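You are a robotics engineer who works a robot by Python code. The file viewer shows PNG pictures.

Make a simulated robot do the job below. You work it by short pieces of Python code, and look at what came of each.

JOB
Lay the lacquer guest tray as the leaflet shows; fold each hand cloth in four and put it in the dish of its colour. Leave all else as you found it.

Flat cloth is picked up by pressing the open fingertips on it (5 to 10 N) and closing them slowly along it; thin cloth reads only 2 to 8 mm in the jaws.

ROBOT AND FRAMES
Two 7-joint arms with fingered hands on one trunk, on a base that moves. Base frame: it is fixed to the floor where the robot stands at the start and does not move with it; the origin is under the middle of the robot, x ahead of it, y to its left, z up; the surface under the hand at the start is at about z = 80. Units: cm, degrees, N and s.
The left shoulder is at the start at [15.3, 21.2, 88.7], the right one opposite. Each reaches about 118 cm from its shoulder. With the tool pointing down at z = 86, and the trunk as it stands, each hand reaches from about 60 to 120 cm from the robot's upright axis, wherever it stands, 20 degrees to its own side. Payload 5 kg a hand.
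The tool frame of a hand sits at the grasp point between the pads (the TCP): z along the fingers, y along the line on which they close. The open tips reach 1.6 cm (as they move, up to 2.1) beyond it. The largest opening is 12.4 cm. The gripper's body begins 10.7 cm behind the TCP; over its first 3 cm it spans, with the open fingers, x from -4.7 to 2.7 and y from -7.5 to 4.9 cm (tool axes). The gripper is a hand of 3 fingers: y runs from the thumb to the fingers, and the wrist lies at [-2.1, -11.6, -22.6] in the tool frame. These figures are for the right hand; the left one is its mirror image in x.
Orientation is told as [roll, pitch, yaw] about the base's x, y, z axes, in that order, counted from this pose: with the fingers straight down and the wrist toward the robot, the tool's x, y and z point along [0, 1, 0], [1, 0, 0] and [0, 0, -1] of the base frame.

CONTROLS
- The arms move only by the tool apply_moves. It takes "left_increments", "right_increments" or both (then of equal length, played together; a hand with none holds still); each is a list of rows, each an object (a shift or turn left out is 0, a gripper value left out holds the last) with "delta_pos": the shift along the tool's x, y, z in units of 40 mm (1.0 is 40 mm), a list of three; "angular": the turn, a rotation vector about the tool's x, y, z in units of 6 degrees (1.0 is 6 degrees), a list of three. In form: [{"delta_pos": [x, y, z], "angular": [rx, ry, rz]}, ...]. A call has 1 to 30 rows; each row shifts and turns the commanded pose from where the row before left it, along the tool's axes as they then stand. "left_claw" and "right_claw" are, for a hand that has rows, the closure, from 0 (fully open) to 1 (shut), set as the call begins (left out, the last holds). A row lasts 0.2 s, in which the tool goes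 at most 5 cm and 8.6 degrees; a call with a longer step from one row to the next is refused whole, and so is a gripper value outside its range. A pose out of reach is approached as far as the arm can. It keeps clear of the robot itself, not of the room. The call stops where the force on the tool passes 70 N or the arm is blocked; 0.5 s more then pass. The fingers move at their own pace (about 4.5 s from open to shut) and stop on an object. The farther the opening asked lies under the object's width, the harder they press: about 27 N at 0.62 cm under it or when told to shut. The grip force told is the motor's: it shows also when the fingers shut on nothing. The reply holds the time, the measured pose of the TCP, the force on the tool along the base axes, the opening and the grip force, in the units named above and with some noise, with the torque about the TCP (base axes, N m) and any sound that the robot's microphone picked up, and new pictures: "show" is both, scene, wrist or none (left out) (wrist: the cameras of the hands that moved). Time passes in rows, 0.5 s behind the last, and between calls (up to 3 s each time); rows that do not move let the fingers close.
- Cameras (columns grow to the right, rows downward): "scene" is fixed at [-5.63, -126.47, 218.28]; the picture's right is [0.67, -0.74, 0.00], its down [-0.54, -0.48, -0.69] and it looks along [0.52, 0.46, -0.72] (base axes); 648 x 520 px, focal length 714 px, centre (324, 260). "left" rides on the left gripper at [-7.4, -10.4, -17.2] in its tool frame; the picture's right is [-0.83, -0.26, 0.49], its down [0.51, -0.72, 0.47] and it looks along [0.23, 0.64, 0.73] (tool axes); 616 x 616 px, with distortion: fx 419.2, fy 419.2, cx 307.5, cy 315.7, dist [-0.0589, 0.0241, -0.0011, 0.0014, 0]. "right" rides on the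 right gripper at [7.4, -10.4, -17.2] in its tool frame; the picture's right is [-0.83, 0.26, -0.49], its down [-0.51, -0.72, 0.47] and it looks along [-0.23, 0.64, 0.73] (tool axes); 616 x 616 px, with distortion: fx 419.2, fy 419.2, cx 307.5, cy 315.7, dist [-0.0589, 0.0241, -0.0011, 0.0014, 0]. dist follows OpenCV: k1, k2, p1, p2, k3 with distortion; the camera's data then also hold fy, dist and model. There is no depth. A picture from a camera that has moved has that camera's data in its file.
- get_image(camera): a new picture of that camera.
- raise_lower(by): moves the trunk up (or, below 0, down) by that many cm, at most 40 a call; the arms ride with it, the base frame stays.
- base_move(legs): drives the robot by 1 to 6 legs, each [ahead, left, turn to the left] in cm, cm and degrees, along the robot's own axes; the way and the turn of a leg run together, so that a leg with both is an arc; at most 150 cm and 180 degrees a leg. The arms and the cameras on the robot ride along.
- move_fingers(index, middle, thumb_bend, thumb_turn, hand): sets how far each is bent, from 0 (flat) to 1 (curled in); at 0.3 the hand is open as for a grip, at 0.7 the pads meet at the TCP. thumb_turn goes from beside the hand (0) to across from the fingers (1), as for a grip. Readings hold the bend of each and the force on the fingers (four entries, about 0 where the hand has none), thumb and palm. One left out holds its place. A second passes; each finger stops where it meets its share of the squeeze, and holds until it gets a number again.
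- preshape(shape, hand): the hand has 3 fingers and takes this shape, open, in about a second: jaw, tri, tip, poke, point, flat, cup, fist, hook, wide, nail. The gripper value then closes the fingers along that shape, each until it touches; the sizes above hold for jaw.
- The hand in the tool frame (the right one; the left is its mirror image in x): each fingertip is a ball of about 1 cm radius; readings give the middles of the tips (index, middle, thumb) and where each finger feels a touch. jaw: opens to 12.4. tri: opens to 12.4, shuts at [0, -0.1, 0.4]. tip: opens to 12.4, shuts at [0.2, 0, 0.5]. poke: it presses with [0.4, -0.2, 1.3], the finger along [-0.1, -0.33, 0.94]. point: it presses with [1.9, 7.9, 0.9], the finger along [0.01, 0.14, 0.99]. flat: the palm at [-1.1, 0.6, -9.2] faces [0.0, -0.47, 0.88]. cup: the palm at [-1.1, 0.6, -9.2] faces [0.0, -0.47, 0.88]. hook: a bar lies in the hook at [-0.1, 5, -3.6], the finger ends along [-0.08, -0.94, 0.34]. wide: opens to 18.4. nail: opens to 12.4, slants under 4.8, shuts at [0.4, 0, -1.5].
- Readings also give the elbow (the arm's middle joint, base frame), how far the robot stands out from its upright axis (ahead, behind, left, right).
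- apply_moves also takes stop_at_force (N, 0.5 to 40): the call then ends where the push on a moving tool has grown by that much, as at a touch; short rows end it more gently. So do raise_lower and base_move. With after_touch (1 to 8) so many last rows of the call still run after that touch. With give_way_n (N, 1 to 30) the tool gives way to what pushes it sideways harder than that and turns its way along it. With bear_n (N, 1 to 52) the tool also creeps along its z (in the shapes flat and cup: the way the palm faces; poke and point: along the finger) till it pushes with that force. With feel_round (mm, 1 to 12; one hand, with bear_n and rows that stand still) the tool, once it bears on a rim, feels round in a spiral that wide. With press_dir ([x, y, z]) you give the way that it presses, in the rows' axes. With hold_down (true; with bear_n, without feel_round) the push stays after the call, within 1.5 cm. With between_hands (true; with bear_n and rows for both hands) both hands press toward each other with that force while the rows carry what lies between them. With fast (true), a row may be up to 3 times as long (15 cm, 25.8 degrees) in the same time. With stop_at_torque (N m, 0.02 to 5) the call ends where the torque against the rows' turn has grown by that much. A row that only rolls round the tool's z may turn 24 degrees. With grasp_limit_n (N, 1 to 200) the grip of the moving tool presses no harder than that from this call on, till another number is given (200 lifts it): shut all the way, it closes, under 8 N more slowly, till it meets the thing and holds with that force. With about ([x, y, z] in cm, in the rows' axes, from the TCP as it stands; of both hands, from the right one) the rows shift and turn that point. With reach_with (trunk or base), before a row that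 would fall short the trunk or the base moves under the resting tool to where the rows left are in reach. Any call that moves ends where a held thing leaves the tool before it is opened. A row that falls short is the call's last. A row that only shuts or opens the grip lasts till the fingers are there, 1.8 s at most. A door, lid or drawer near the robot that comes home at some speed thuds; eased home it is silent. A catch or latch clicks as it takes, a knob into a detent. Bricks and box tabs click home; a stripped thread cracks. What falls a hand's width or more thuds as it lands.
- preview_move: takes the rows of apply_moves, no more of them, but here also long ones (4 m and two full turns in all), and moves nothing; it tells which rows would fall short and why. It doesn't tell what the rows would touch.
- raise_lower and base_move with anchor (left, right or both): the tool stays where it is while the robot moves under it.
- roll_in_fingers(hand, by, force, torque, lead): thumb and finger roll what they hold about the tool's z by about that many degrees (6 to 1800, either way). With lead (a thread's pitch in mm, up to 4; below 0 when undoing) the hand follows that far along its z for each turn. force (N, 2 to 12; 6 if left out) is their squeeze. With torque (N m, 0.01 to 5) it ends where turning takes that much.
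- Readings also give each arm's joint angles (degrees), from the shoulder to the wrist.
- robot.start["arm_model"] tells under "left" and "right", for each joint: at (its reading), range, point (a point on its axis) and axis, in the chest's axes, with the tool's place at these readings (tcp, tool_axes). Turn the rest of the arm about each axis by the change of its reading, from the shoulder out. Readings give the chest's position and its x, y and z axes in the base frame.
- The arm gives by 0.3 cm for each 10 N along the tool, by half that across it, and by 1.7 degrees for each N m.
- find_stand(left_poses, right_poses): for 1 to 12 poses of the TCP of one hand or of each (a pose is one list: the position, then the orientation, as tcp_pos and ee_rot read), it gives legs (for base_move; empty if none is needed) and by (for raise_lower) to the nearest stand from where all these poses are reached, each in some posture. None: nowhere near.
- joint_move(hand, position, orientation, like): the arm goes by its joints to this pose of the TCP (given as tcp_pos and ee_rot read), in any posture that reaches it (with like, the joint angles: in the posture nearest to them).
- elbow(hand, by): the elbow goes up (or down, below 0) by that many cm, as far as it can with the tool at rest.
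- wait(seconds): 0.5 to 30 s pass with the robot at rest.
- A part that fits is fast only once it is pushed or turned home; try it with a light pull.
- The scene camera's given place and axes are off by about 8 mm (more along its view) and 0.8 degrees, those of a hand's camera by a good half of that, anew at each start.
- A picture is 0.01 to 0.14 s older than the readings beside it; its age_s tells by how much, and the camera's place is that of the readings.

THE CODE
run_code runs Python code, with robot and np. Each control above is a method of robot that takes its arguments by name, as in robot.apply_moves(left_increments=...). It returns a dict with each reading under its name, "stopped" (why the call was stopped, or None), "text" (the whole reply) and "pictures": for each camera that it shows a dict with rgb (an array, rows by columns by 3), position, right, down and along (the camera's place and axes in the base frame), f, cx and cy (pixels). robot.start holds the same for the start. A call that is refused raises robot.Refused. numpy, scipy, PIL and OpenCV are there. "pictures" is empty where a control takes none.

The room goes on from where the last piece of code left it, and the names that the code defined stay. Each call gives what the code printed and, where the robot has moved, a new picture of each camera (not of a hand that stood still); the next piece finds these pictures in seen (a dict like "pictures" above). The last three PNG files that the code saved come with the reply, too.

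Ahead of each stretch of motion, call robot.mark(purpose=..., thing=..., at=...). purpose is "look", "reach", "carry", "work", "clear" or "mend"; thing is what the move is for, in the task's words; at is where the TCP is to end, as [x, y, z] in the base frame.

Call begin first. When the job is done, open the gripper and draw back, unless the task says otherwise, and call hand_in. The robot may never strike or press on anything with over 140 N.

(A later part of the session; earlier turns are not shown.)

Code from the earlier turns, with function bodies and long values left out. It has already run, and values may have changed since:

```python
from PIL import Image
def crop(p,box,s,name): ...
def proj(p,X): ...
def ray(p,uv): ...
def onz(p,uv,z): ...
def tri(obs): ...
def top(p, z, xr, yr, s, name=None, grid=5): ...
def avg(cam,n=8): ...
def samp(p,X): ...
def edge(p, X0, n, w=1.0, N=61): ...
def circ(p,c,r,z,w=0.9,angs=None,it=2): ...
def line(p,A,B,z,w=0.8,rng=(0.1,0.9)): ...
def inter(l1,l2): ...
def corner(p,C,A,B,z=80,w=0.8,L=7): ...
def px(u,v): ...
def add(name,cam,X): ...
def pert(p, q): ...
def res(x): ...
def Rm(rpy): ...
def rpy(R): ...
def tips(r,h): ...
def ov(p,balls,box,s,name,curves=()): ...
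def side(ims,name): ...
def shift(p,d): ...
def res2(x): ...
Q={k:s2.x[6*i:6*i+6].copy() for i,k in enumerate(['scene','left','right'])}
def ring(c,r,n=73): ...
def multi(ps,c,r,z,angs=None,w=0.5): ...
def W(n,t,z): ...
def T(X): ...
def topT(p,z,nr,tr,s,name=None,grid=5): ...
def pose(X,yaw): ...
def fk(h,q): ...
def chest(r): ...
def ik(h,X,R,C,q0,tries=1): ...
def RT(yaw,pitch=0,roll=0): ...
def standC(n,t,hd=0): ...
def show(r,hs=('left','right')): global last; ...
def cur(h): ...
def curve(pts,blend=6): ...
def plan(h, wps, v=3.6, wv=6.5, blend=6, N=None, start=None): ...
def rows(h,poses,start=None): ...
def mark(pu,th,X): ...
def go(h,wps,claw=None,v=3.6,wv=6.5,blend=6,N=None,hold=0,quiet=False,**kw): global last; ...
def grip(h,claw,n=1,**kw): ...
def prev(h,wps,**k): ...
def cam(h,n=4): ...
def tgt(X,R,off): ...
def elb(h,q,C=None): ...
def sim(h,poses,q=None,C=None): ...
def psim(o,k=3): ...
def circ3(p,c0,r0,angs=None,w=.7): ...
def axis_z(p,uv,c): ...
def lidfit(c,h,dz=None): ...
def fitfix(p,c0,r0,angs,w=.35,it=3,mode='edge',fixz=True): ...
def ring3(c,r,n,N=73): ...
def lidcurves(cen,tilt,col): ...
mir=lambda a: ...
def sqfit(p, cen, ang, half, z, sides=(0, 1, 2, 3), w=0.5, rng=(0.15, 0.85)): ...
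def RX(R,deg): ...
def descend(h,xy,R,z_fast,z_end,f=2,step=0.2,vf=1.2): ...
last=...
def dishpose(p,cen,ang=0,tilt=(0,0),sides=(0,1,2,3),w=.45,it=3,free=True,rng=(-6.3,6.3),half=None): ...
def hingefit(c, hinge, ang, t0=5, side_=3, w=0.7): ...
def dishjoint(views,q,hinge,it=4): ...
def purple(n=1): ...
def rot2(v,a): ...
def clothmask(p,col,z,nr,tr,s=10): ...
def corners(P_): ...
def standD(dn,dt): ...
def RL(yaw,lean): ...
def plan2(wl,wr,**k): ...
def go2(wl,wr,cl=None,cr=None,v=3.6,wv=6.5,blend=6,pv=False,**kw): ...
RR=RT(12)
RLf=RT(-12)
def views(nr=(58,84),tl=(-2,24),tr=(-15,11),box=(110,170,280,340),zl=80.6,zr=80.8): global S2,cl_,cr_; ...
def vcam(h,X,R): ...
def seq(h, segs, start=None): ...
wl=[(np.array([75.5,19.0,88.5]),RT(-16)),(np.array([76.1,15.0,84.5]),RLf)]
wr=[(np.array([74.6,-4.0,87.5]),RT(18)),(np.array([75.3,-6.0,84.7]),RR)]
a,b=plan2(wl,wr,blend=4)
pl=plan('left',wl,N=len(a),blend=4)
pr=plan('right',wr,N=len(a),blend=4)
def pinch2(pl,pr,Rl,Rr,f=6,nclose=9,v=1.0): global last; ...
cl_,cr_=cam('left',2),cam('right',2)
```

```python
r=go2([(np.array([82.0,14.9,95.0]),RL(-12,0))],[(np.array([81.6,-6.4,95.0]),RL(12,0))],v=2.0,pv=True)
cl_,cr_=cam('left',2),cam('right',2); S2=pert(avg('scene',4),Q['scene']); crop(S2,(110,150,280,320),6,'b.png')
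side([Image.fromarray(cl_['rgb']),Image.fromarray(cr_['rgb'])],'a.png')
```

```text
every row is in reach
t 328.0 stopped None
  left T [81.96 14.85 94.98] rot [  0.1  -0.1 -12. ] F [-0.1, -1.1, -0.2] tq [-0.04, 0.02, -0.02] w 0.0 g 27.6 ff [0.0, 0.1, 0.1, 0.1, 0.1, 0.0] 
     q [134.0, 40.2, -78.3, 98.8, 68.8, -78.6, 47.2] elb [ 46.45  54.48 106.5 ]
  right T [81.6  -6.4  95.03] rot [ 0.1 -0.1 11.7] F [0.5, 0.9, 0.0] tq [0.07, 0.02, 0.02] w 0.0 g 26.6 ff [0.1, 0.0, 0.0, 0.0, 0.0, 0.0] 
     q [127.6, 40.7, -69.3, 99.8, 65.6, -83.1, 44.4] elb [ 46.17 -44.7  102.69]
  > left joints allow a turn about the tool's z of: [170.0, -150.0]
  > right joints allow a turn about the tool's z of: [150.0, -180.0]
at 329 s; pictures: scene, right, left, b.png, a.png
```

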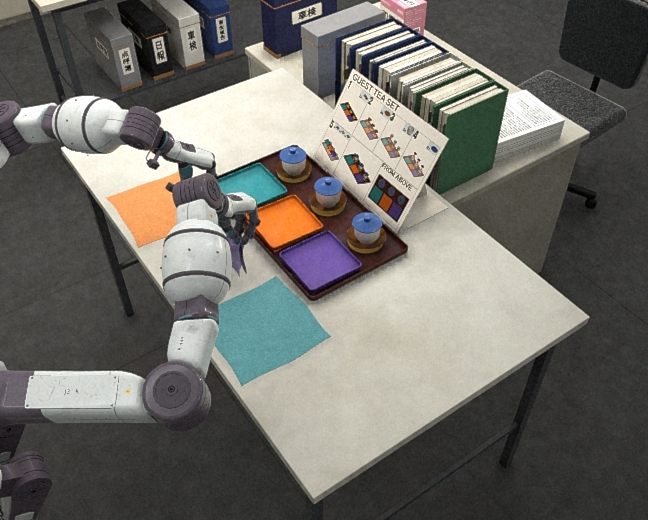

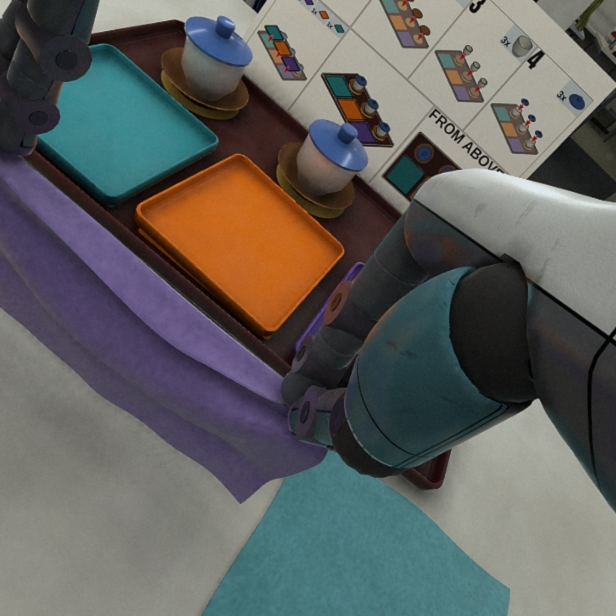

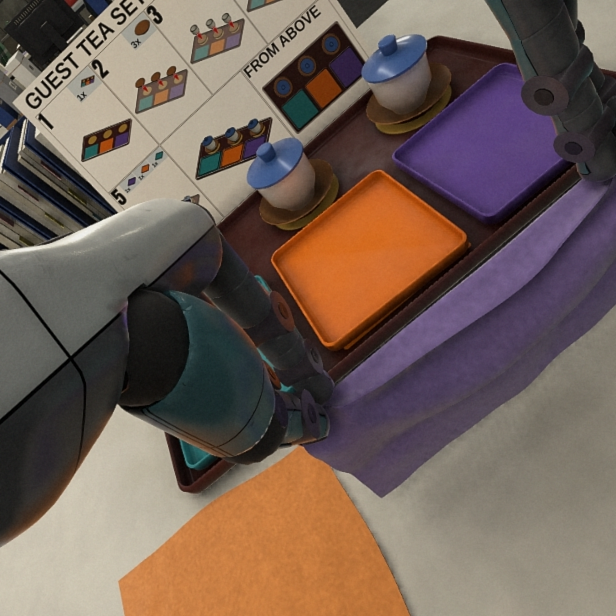

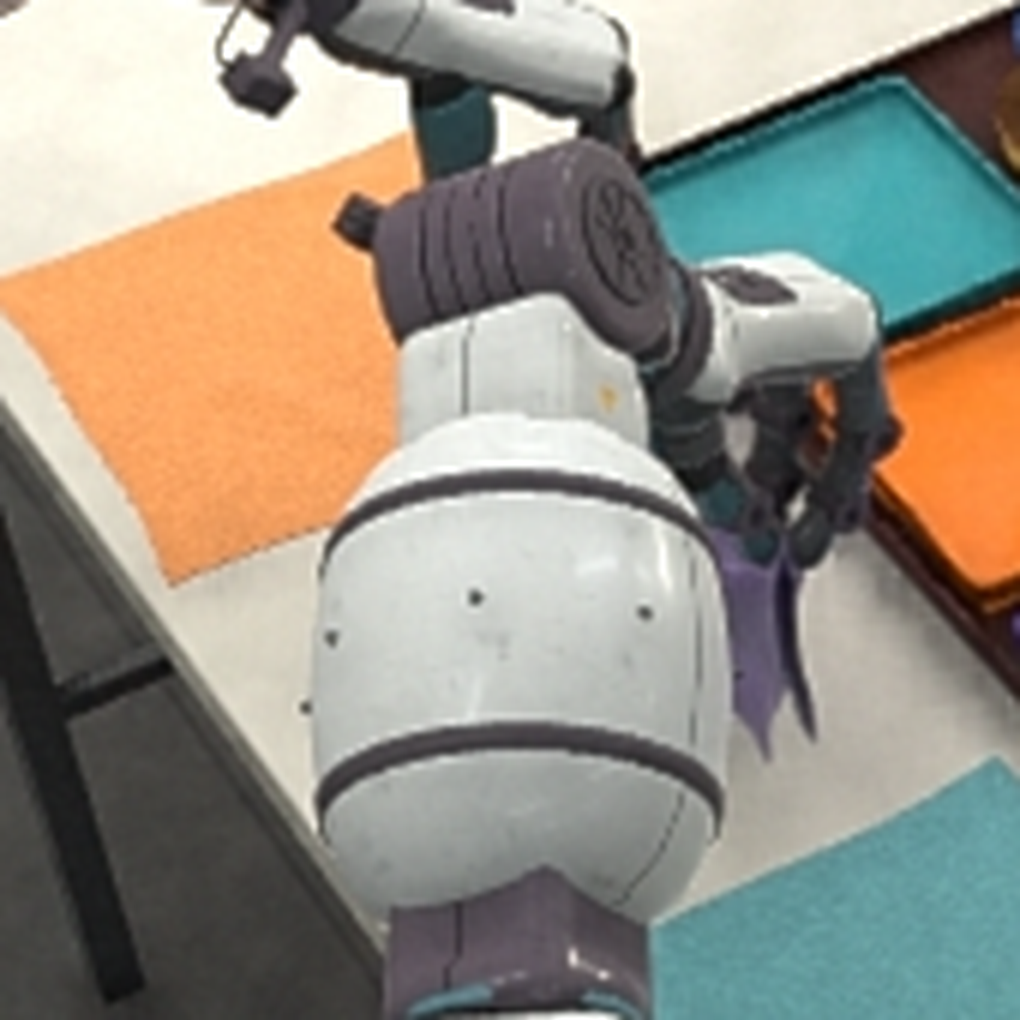

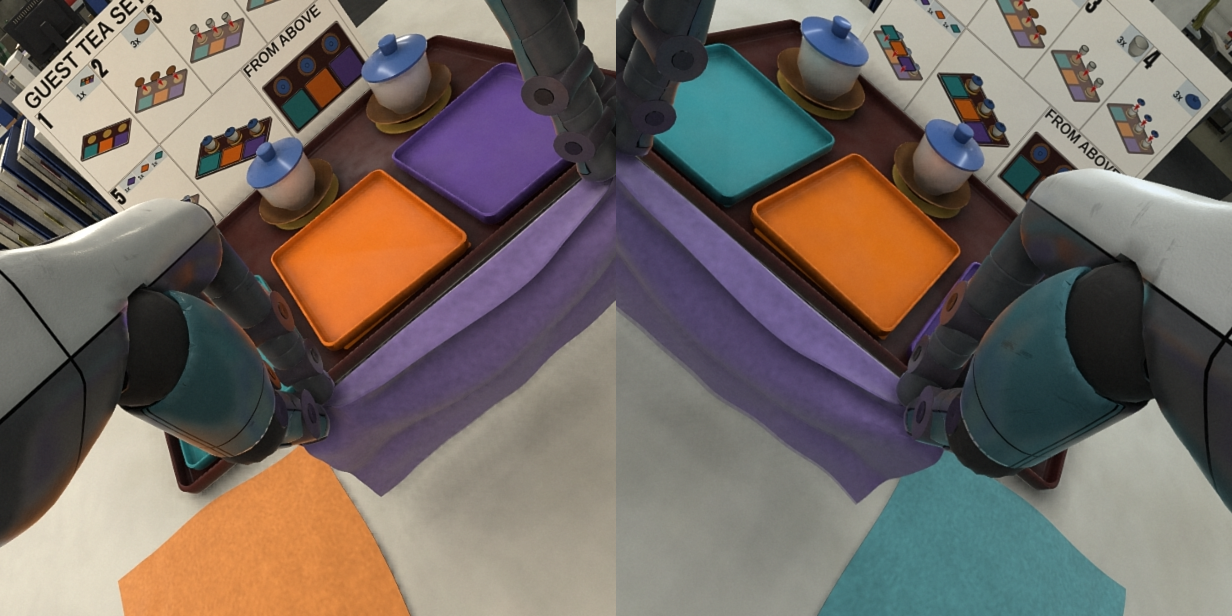

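```python
x=tri([(cr_,np.array([241,502.5])),(S2,np.array([110+768/6-.5,150+762/6-.5]))]); print(T(x[0]),x[1])
for u in((768,762),(815,742)):
    d=T(ray(S2,np.array([110+u[0]/6-.5,150+u[1]/6-.5]))[0]); o=T(S2['position']); print(o+d*((-8.3-o[1])/d[1]))
def laypath(n0,t,dn,dz=0):
    return [(np.array([n0+a,t,z+dz])) for a,z in dn]
dn=[(-2.2,92.4),(-6.2,89.3),(-10.6,85.2),(-12.6,83.0)]
wl=[(p,RL(-12,l)) for p,l in zip(laypath(82,14.9,dn),(3,6,9,10))]
wr=[(p,RL(12,l)) for p,l in zip(laypath(81.7,-6.4,dn,0.15),(3,6,9,10))]
psim(sim('right',plan('right',wr,v=1.2,blend=2)),5)
```

```text
[79.06 -8.56 84.11] [np.float64(0.33110529365252694), np.float64(0.33110529365249924)]
[78.85 -8.3  83.72]
[81.17 -8.3  83.55]
   [81.35 -6.4  94.74] [127.  41. -69. 100.  65. -83.  45.] 0.01 [ 46.07 -44.92 102.48]
   [77.43 -6.4  90.95] [124.  46. -70. 111.  59. -80.  51.] 0.0 [ 43.64 -47.82 100.27]
   [73.07 -6.4  87.19] [120.  49. -72. 120.  53. -79.  57.] 0.0 [ 41.24 -50.15  98.29]
   [69.29 -6.4  83.36] [116.  52. -73. 128.  46. -79.  62.] 0.01 [ 39.21 -51.74  96.38]
   [69.1  -6.4  83.15] [116.  52. -74. 128.  45. -79.  62.] 0.0 [ 39.11 -51.81  96.27]
at 329 s; pictures: none, as the robot has not moved
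```

```python
dn=[(-0.4,92.0),(-5.5,89.6),(-10.5,85.6),(-13.0,83.0)]
wl=[(p,RL(-12,l)) for p,l in zip(laypath(82,14.9,dn),(2,6,9,10))]
wr=[(p,RL(12,l)) for p,l in zip(laypath(81.8,-6.4,dn,0.15),(2,6,9,10))]
mark('work','purple hand cloth (first fold, laying it down)',(69,4,83))
r=go2(wl,wr,v=1.2,blend=2,pv=True)
views(nr=(60,86),tl=(-2,24),tr=(-15,11),zl=80.2,zr=80.4)
```

```text
every row is in reach
t 332.7 stopped None
  left T [68.89 14.94 83.05] rot [  2.3  -9.8 -12.7] F [-0.7, -2.1, 0.8] tq [-0.02, 0.02, 0.0] w 0.0 g 26.9 ff [0.1, 0.0, 0.1, 0.1, 0.1, 0.0] 
     q [125.0, 51.4, -83.6, 127.9, 46.2, -75.9, 67.3] elb [ 40.51  61.51 100.2 ]
  right T [68.75 -6.49 83.14] rot [-2.2 -9.7 12.3] F [0.8, 2.1, 0.4] tq [0.08, 0.04, 0.03] w 0.0 g 26.9 ff [0.1, 0.0, 0.0, 0.0, 0.0, 0.0] 
     q [116.1, 52.5, -73.1, 128.4, 45.6, -79.0, 61.9] elb [ 38.95 -51.97  96.01]
  > left joints allow a turn about the tool's z of: [230.0, -100.0]
  > right joints allow a turn about the tool's z of: [100.0, -230.0]
at 333 s; pictures: scene, right, left, b.png, a.png
```

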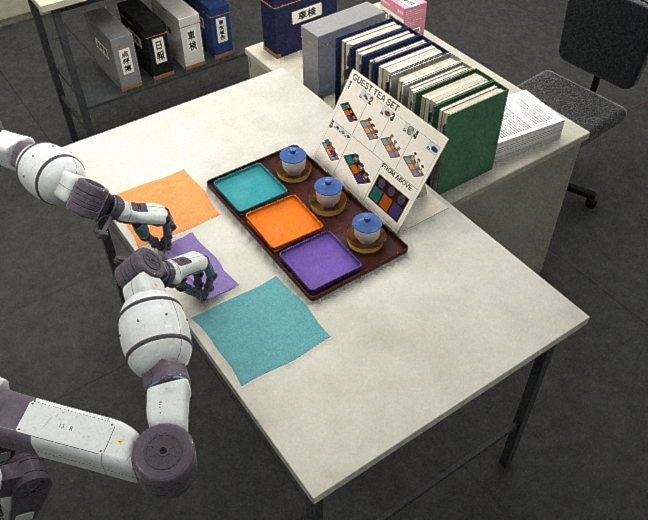

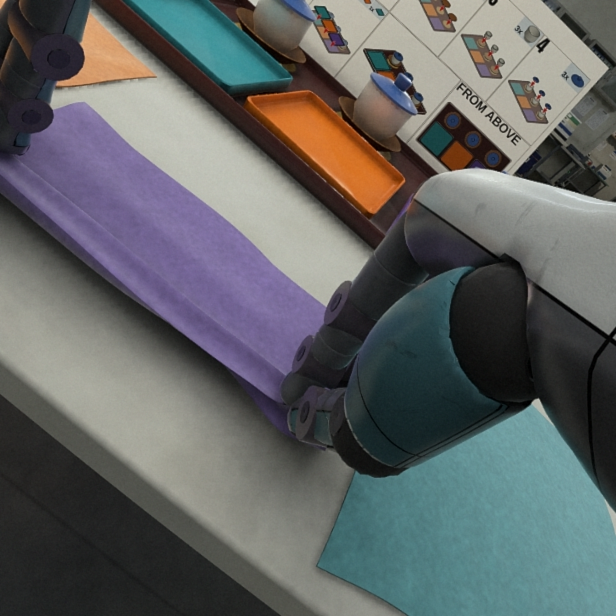

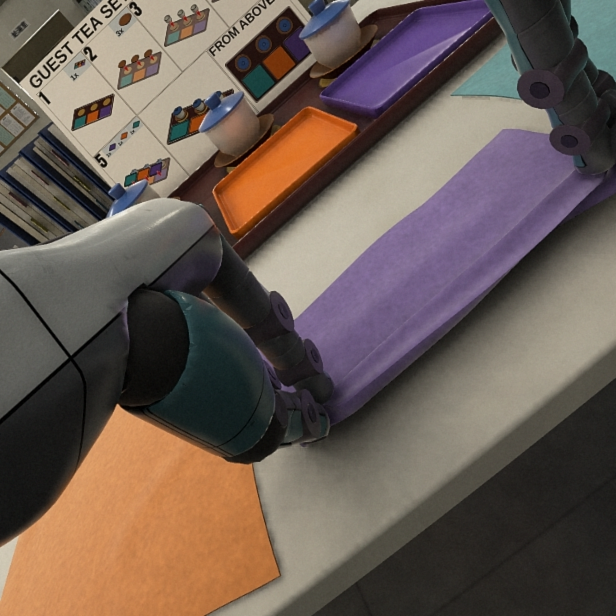

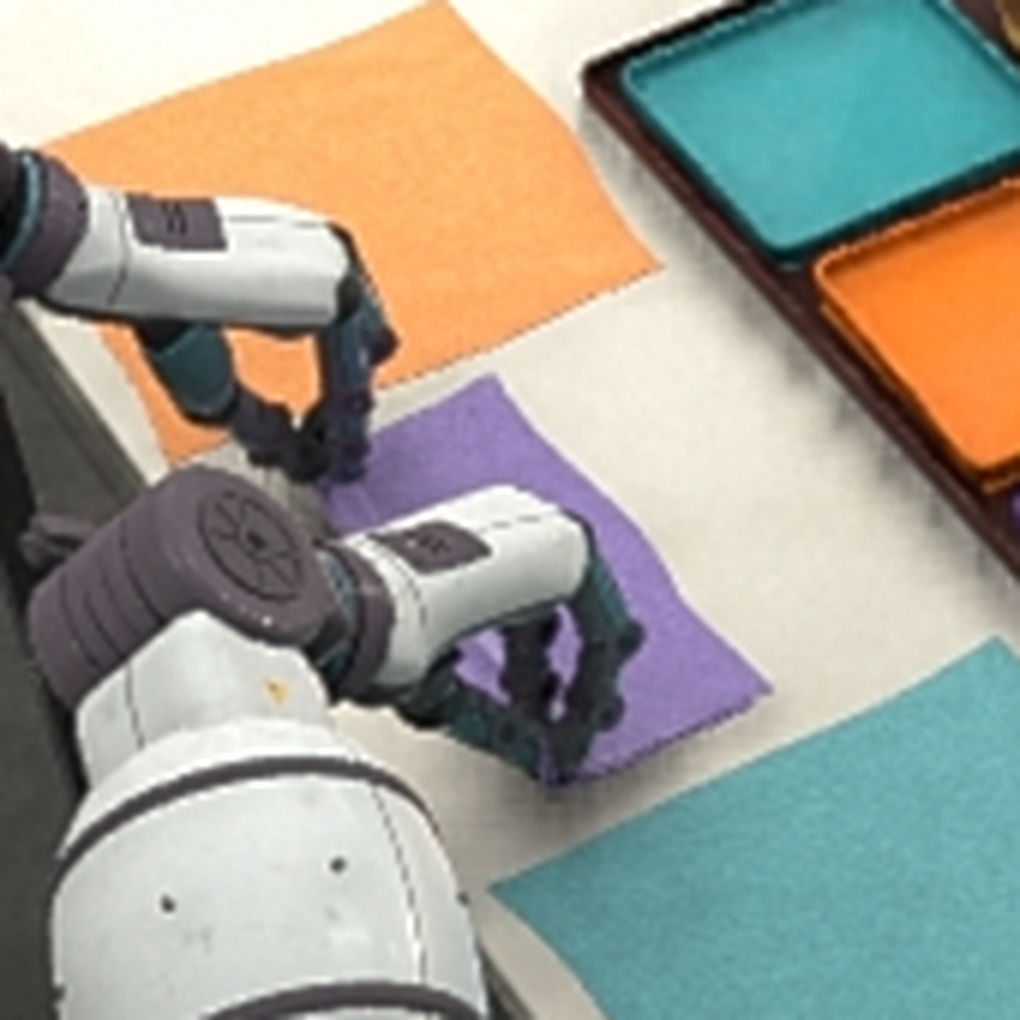

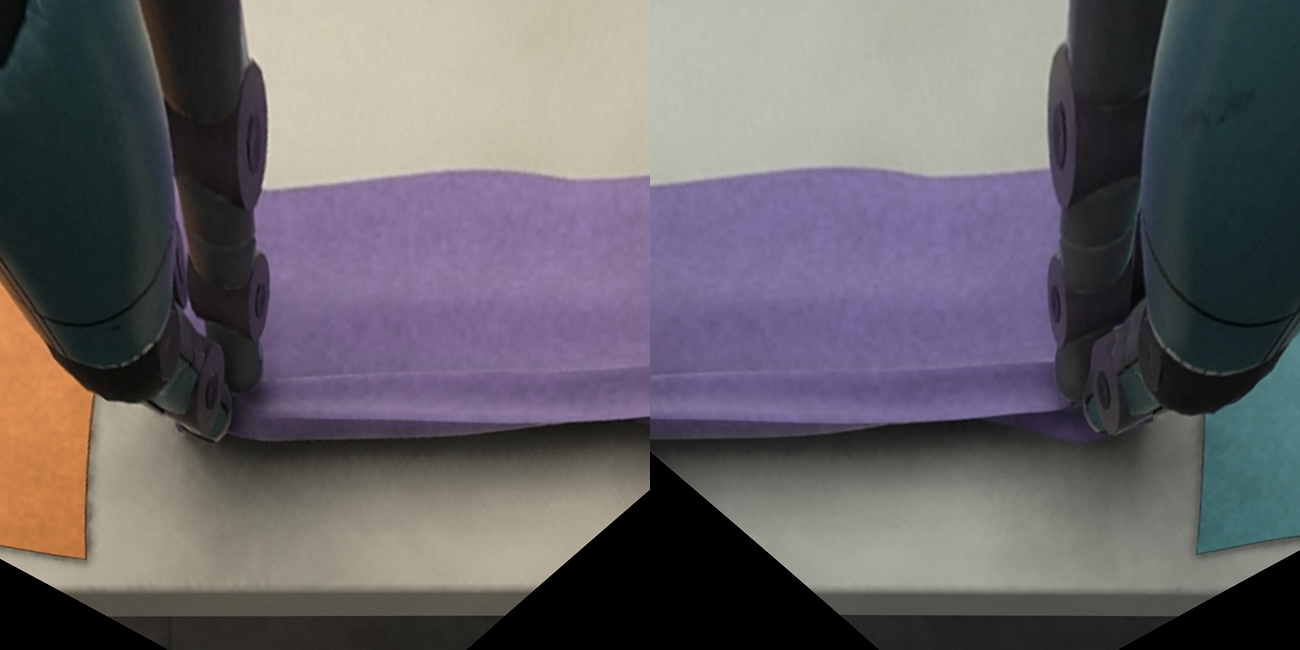

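```python
wl=[(np.array([68.6,15.2,88.]),RL(-14,8)),(np.array([74,34,92.]),RT(-55))]
wr=[(np.array([68.5,-6.3,88.]),RL(16,8)),(np.array([73.5,3.5,88.]),RT(90))]
a,b=plan2(wl,wr,blend=3); a=[{}]*4+a; b=[{}]*4+b
print(len(a),robot.preview_move(left_increments=a,right_increments=b)['text'].split('\n')[0])
mark('reach','purple hand cloth (middle of the strip, for the second fold)',(73.5,4,82))
r=robot.apply_moves(left_increments=a,right_increments=b,left_claw=0.6,right_claw=0.6); show(r)
cl_,cr_=cam('left',4),cam('right',4)
topT(cl_,80.0,(62,84),(-12,22),30,'a.png',grid=2); topT(cr_,80.1,(62,84),(-6,22),30,'b.png',grid=2)
crop(cl_,(330,0,616,286),4,'c.png')
```

```text
19 every row is in reach
t 337.9 stopped None
  left T [73.94 34.07 91.95] rot [ -0.2  -0.2 -54.8] F [-0.1, 0.0, 0.1] tq [0.03, -0.03, 0.01] w 4.88 g 0.0 ff [0.1, 0.0, 0.1, 0.1, 0.1, 0.1] 
     q [129.1, 63.1, -74.8, 99.4, 104.1, -69.5, -18.8] elb [ 32.65  67.41 103.08]
  right T [73.56  3.48 87.99] rot [-0.2 -0.1 90.1] F [0.0, -0.3, 0.0] tq [0.05, -0.01, 0.0] w 4.79 g 0.0 ff [0.1, 0.1, 0.0, 0.0, 0.0, 0.0] 
     q [121.4, 35.1, -68.4, 92.6, 104.6, -76.2, -34.2] elb [ 48.69 -40.84  97.79]
  > left joints allow a turn about the tool's z of: [150.0, -200.0]
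  > right joints allow a turn about the tool's z of: [220.0, -140.0]
at 338 s; pictures: scene, right, left, a.png, b.png, c.png
```

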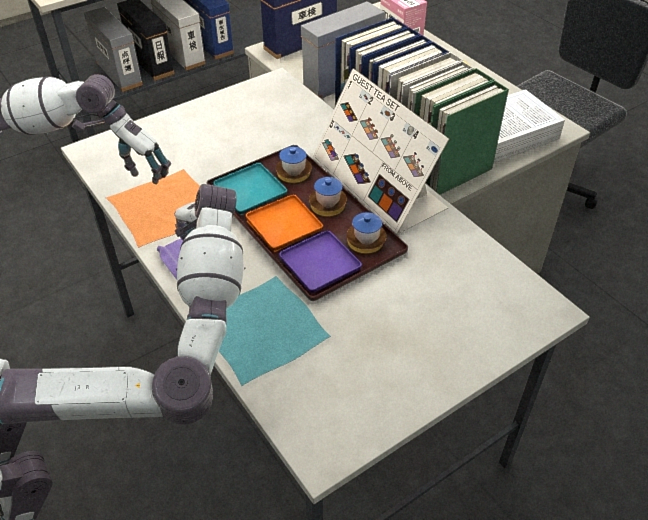

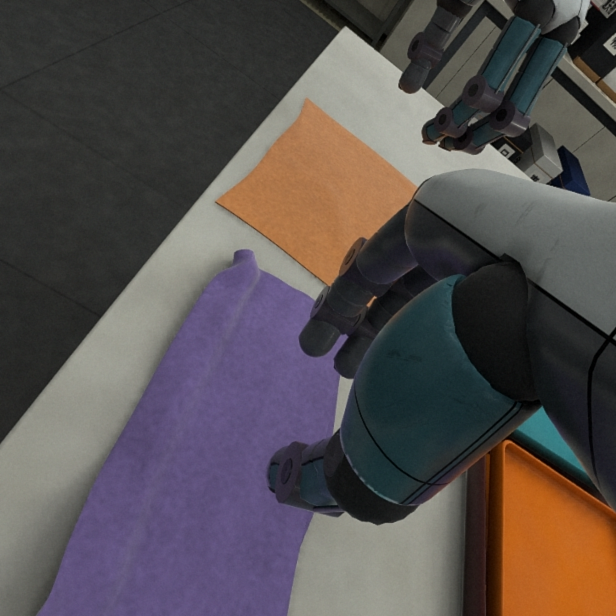

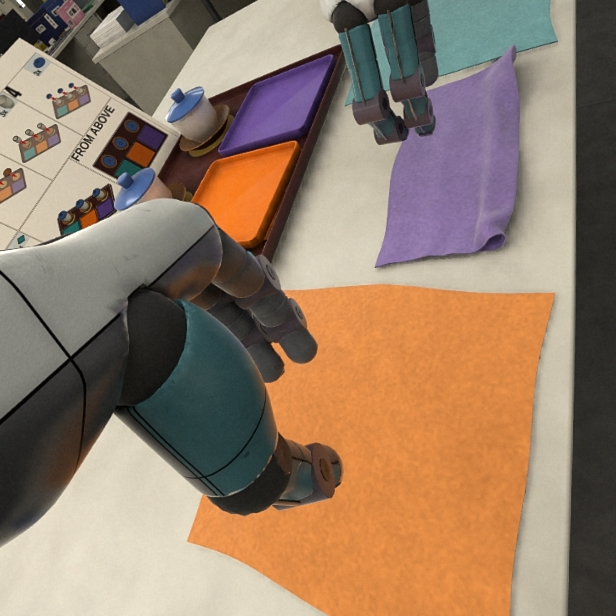

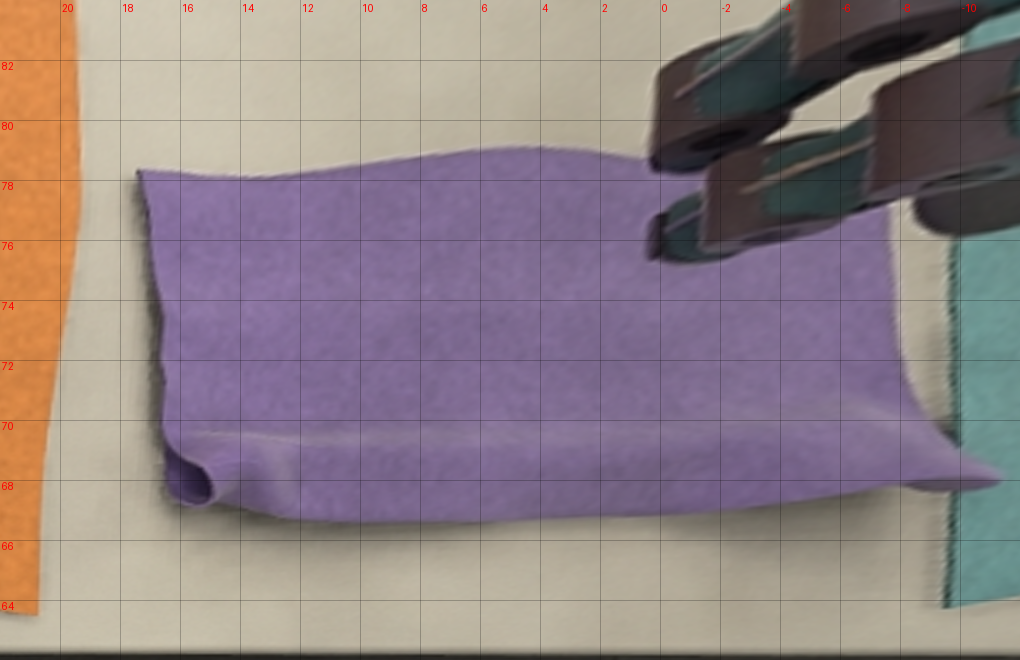

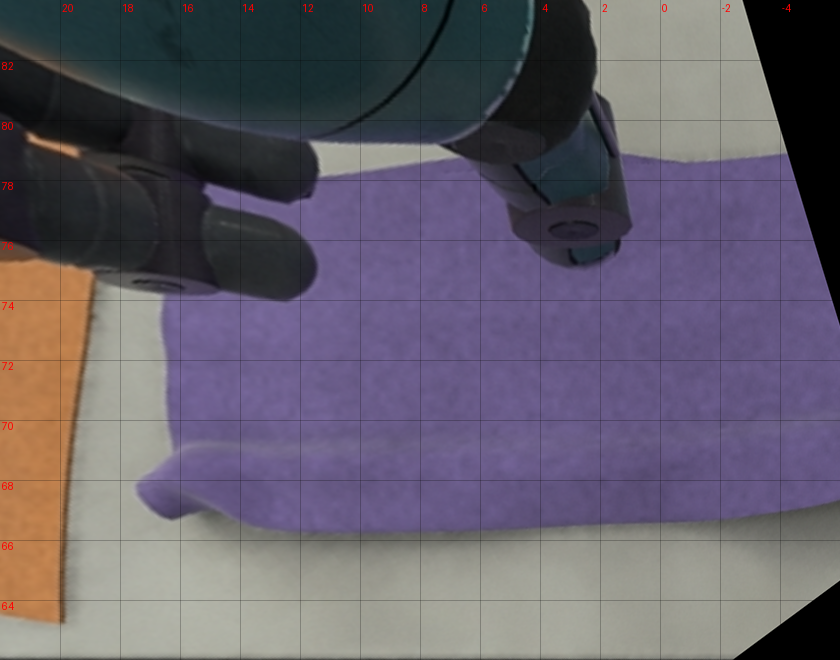

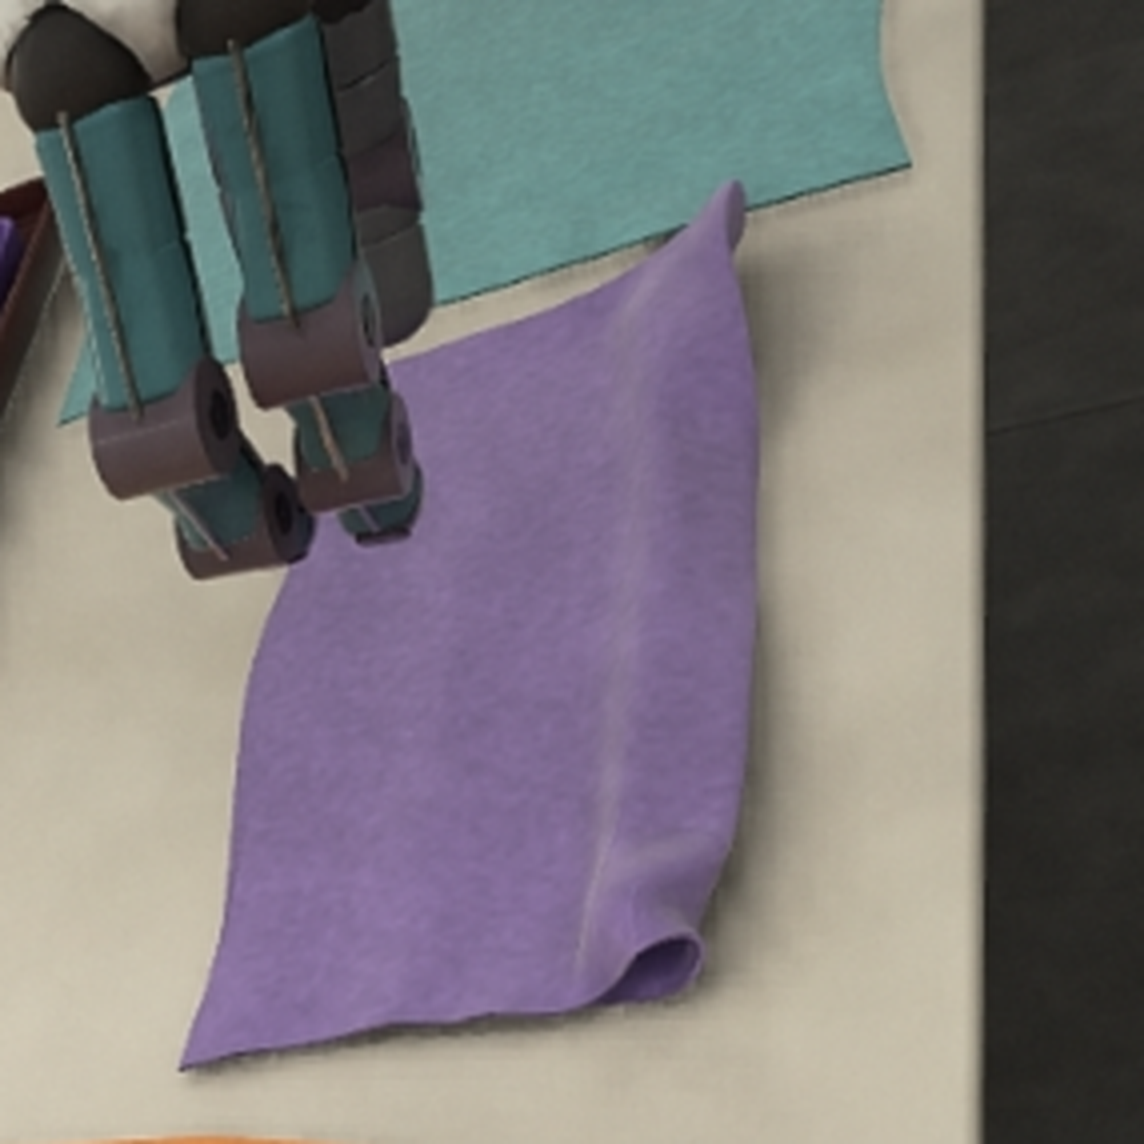

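```python
def pinch1(h,p,R,f=7,nclose=10,v=1.6):
    go(h,[(np.array(p),R)],v=v,quiet=True)
    r=robot.apply_moves(**{h+'_increments':[{}]*5},bear_n=f); show(r,(h,))
    r=robot.apply_moves(**{h+'_increments':[{}]*nclose,h+'_claw':1.0},bear_n=f); show(r,(h,)); return r
mark('work','purple hand cloth (second fold)',(72.1,3.7,82))
r=pinch1('right',(72.1,3.7,82.6),RT(90))
cl_,cr_=cam('left',4),cam('right',4)
crop(cl_,(330,0,616,286),4,'c.png'); topT(cl_,79.65,(62,84),(-12,22),30,'a.png',grid=2)
```

```text
t 340.8 stopped None
  right T [72.09  3.7  81.93] rot [ 0.   0.2 89.9] F [0.9, -0.9, 8.5] tq [0.12, 0.05, -0.01] w 4.88 g 0.0 ff [0.1, 0.1, 0.0, 0.0, 0.0, 0.0] 
     q [117.2, 36.5, -70.2, 95.9, 101.5, -72.4, -34.1] elb [ 47.61 -41.86  94.91]
  > right joints allow a turn about the tool's z of: [190.0, -140.0]
t 345.2 stopped None
  right T [72.05  3.64 81.97] rot [ 0.   0.5 89.9] F [-0.3, -2.0, 7.7] tq [-0.11, 0.09, 0.02] w 0.0 g 27.0 ff [0.1, 0.1, 0.0, 0.0, 0.0, 0.1] 
     q [117.2, 36.5, -70.1, 96.0, 101.3, -72.7, -33.9] elb [ 47.61 -41.86  94.91]
  > right joints allow a turn about the tool's z of: [190.0, -140.0]
at 345 s; pictures: scene, right, c.png, a.png
```

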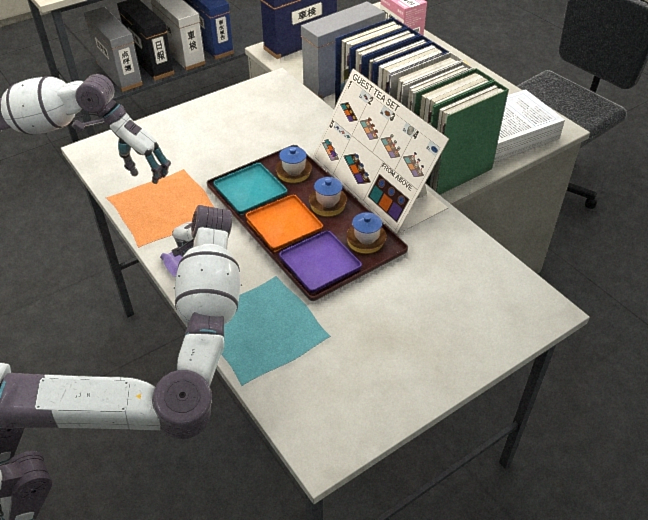

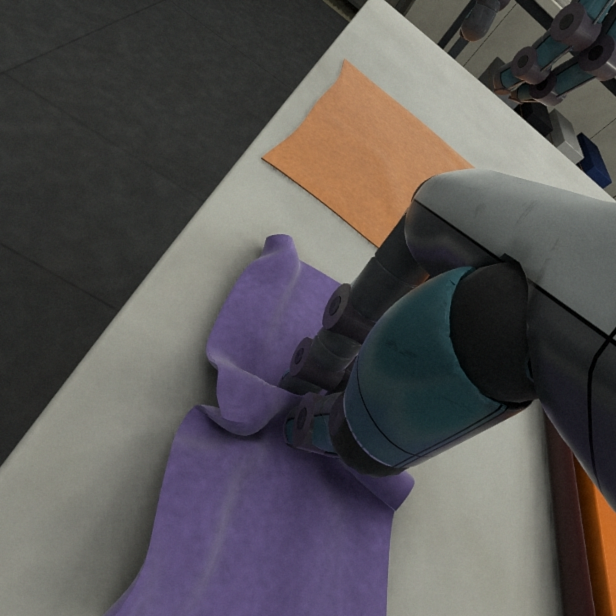

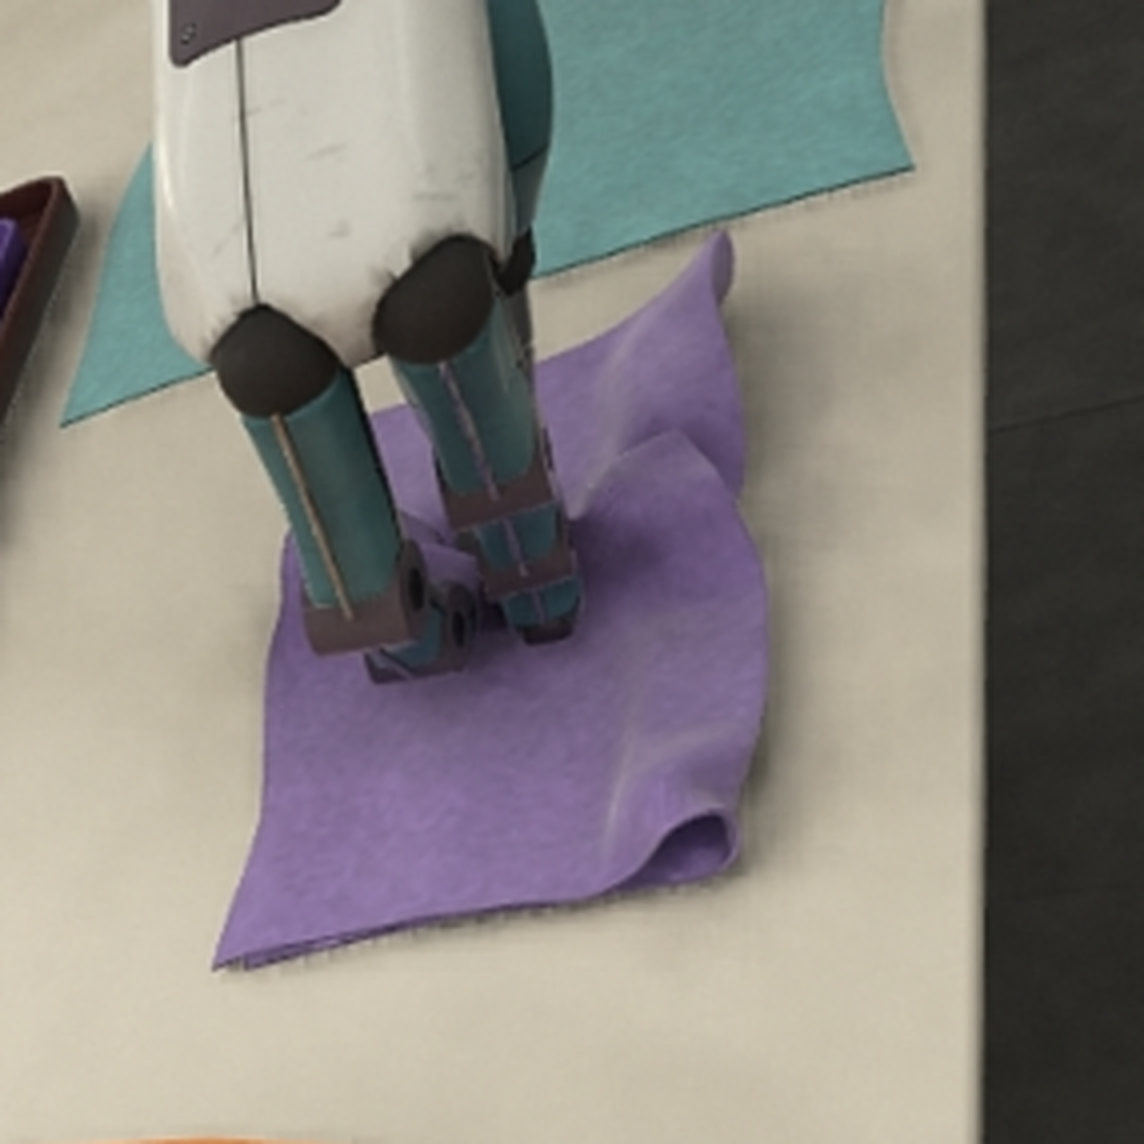

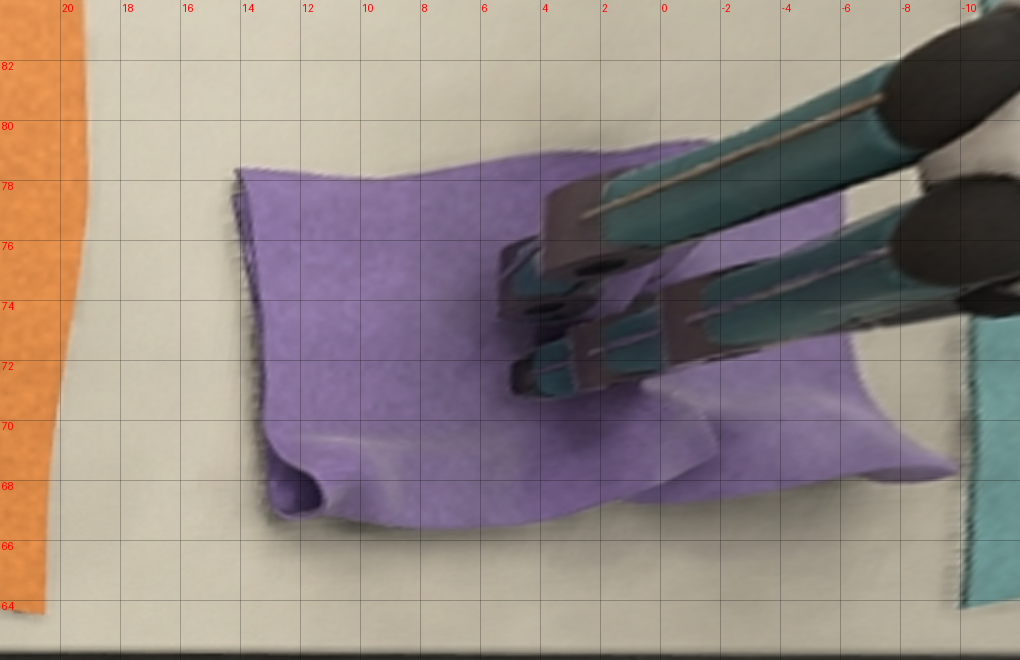

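```python
r=go('right',[(np.array([72.3,3.6,94.0]),RT(90))],v=1.6)
cl_,cr_=cam('left',4),cam('right',4); S2=pert(avg('scene',4),Q['scene'])
crop(cl_,(300,0,616,316),3.5,'c.png'); crop(cr_,(120,300,440,616),3.2,'b.png')
```

```text
t 347.7 stopped None
  right T [72.27  3.57 93.62] rot [ 0.1 -0.4 90. ] F [0.0, -0.5, -0.4] tq [0.08, 0.02, -0.01] w 0.0 g 27.5 ff [0.1, 0.0, 0.1, 0.1, 0.0, 0.0] 
     q [124.3, 34.9, -66.2, 93.1, 106.8, -79.2, -31.3] elb [ 48.83 -40.7  100.3 ]
  > right joints allow a turn about the tool's z of: [220.0, -130.0]
at 349 s; pictures: scene, right, c.png, b.png
```

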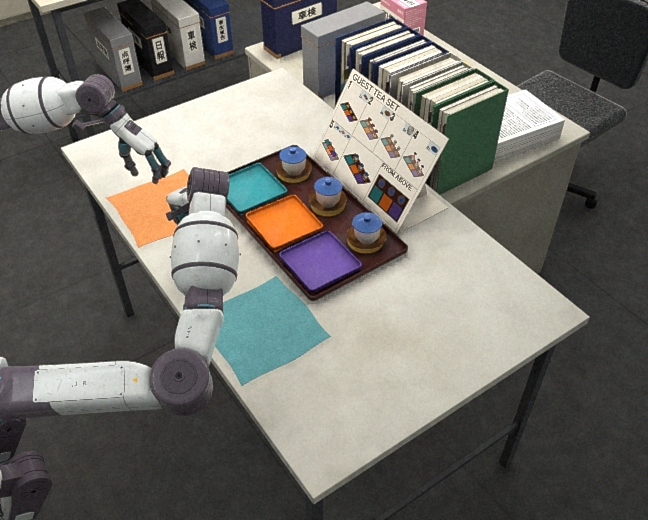

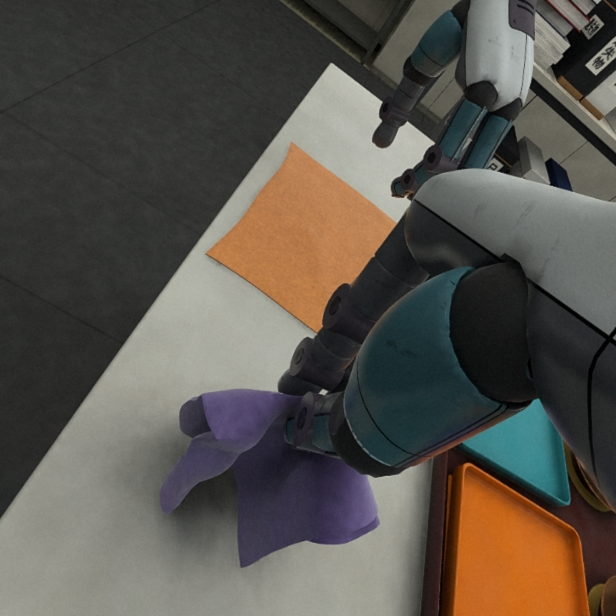

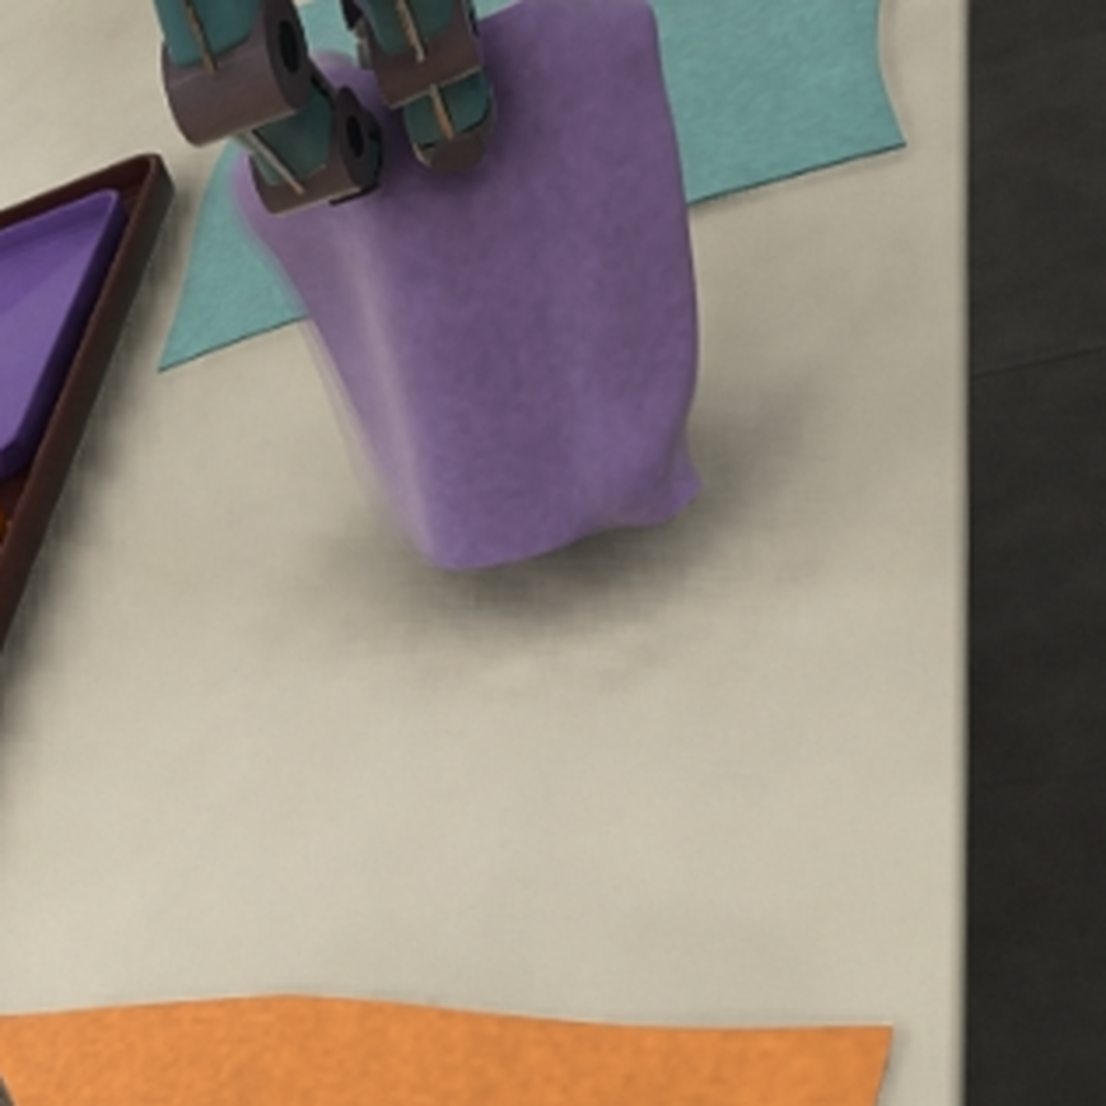

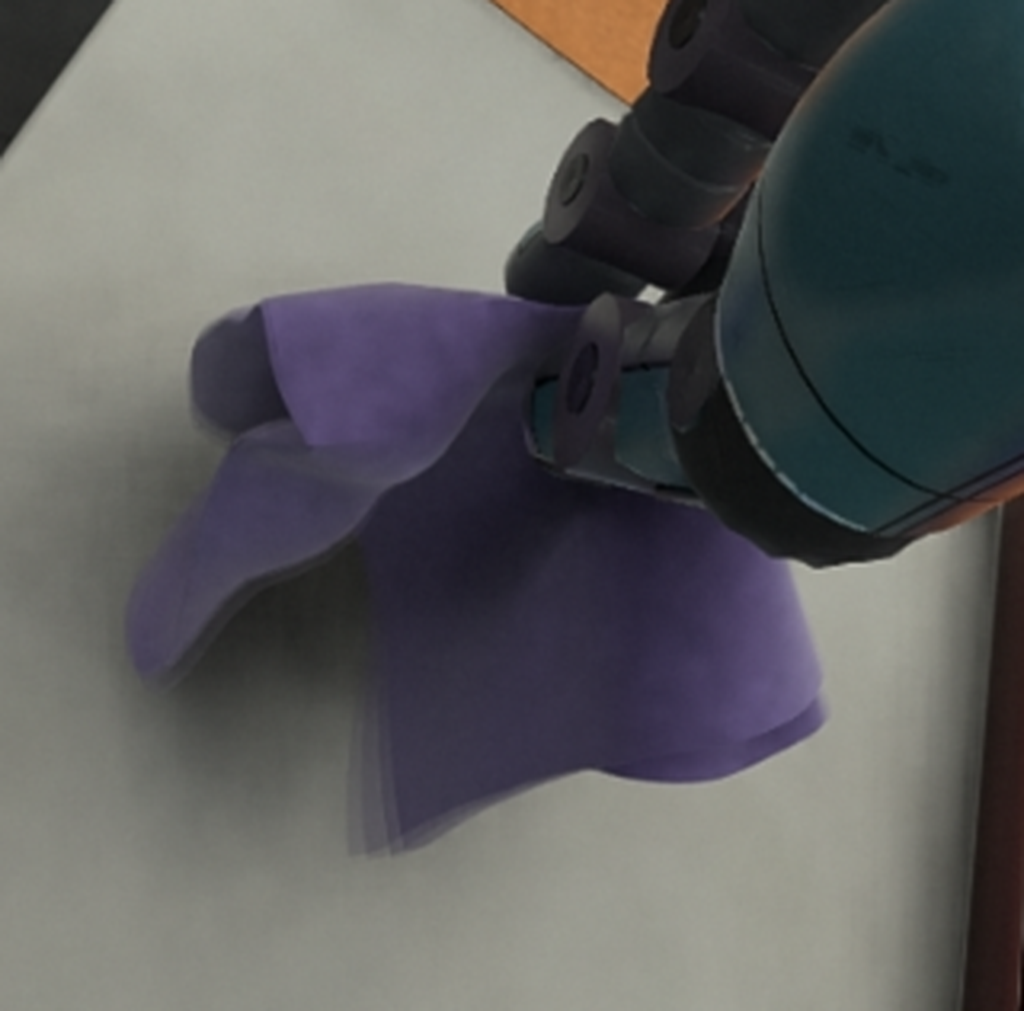

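```python
cl_,cr_=cam('left',1),cam('right',1)
def gam(p,box,s,name,g=0.6):
    q=dict(p); q['rgb']=(255*(p['rgb']/255.)**g).astype(np.uint8); crop(q,box,s,name)
gam(cl_,(340,0,540,200),5,'c.png',0.8); gam(cr_,(140,360,400,590),4.5,'b.png')
def alongray(p,uv,zs):
    for z in zs: print('   ',np.round(T(onz(p,np.array(uv,float),z)[0]),1),end='')
    print()
for k,uv in dict(A=(241,566),B=(380,522),C=(165,512),D=(182,415),E=(203,394),mid=(305,541),notch=(233,465)).items():
    print(k,end=''); alongray(cr_,uv,(92,90,88,86,84,82))
for k,uv in dict(botL=(428,162),botR=(499,141),topR=(486,2),topL=(368,50)).items():
    print(k,end=''); alongray(cl_,uv,(94,92,90,88,86,84,82))
```

```text
A    [71.9 -3.8 92. ]    [72.6 -3.5 90. ]    [73.4 -3.2 88. ]    [74.1 -2.8 86. ]    [74.8 -2.5 84. ]    [75.5 -2.2 82. ]
B    [78.   0.3 92. ]    [79.4  1.1 90. ]    [80.8  1.8 88. ]    [82.2  2.6 86. ]    [83.7  3.4 84. ]    [85.1  4.1 82. ]
C    [68.3 -3.1 92. ]    [68.6 -2.7 90. ]    [68.9 -2.3 88. ]    [69.2 -2.  86. ]    [69.5 -1.6 84. ]    [69.8 -1.2 82. ]
D    [67.1  0.6 92. ]    [67.3  1.4 90. ]    [67.5  2.2 88. ]    [67.7  3.  86. ]    [67.9  3.8 84. ]    [68.1  4.6 82. ]
E    [67.5  2.  92. ]    [67.8  2.9 90. ]    [68.   3.9 88. ]    [68.2  4.8 86. ]    [68.5  5.7 84. ]    [68.7  6.7 82. ]
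mid    [74.4 -1.9 92. ]    [75.3 -1.4 90. ]    [76.3 -0.9 88. ]    [77.3 -0.4 86. ]    [78.3  0.1 84. ]    [79.3  0.7 82. ]
notch    [70.1 -0.3 92. ]    [70.6  0.4 90. ]    [71.1  1.1 88. ]    [71.6  1.8 86. ]    [72.1  2.5 84. ]    [72.7  3.1 82. ]
botL    [68.8 20.9 94. ]    [69.7 18.6 92. ]    [70.6 16.3 90. ]    [71.5 14.  88. ]    [72.5 11.6 86. ]    [73.4  9.3 84. ]    [74.3  7.  82. ]
botR    [65.3 20.4 94. ]    [65.7 18.  92. ]    [66.2 15.7 90. ]    [66.7 13.3 88. ]    [67.1 10.9 86. ]    [67.6  8.5 84. ]    [68.   6.1 82. ]
topR    [67.   6.7 94. ]    [67.7  2.5 92. ]    [68.4 -1.6 90. ]    [69.1 -5.8 88. ]    [ 69.7 -10.   86. ]    [ 70.4 -14.2  84. ]    [ 71.1 -18.3  82. ]
topL    [75.5  7.1 94. ]    [77.3  3.  92. ]    [79.1 -1.1 90. ]    [80.8 -5.2 88. ]    [82.6 -9.4 86. ]    [ 84.4 -13.5  84. ]    [ 86.2 -17.6  82. ]
at 350 s; pictures: c.png, b.png
```

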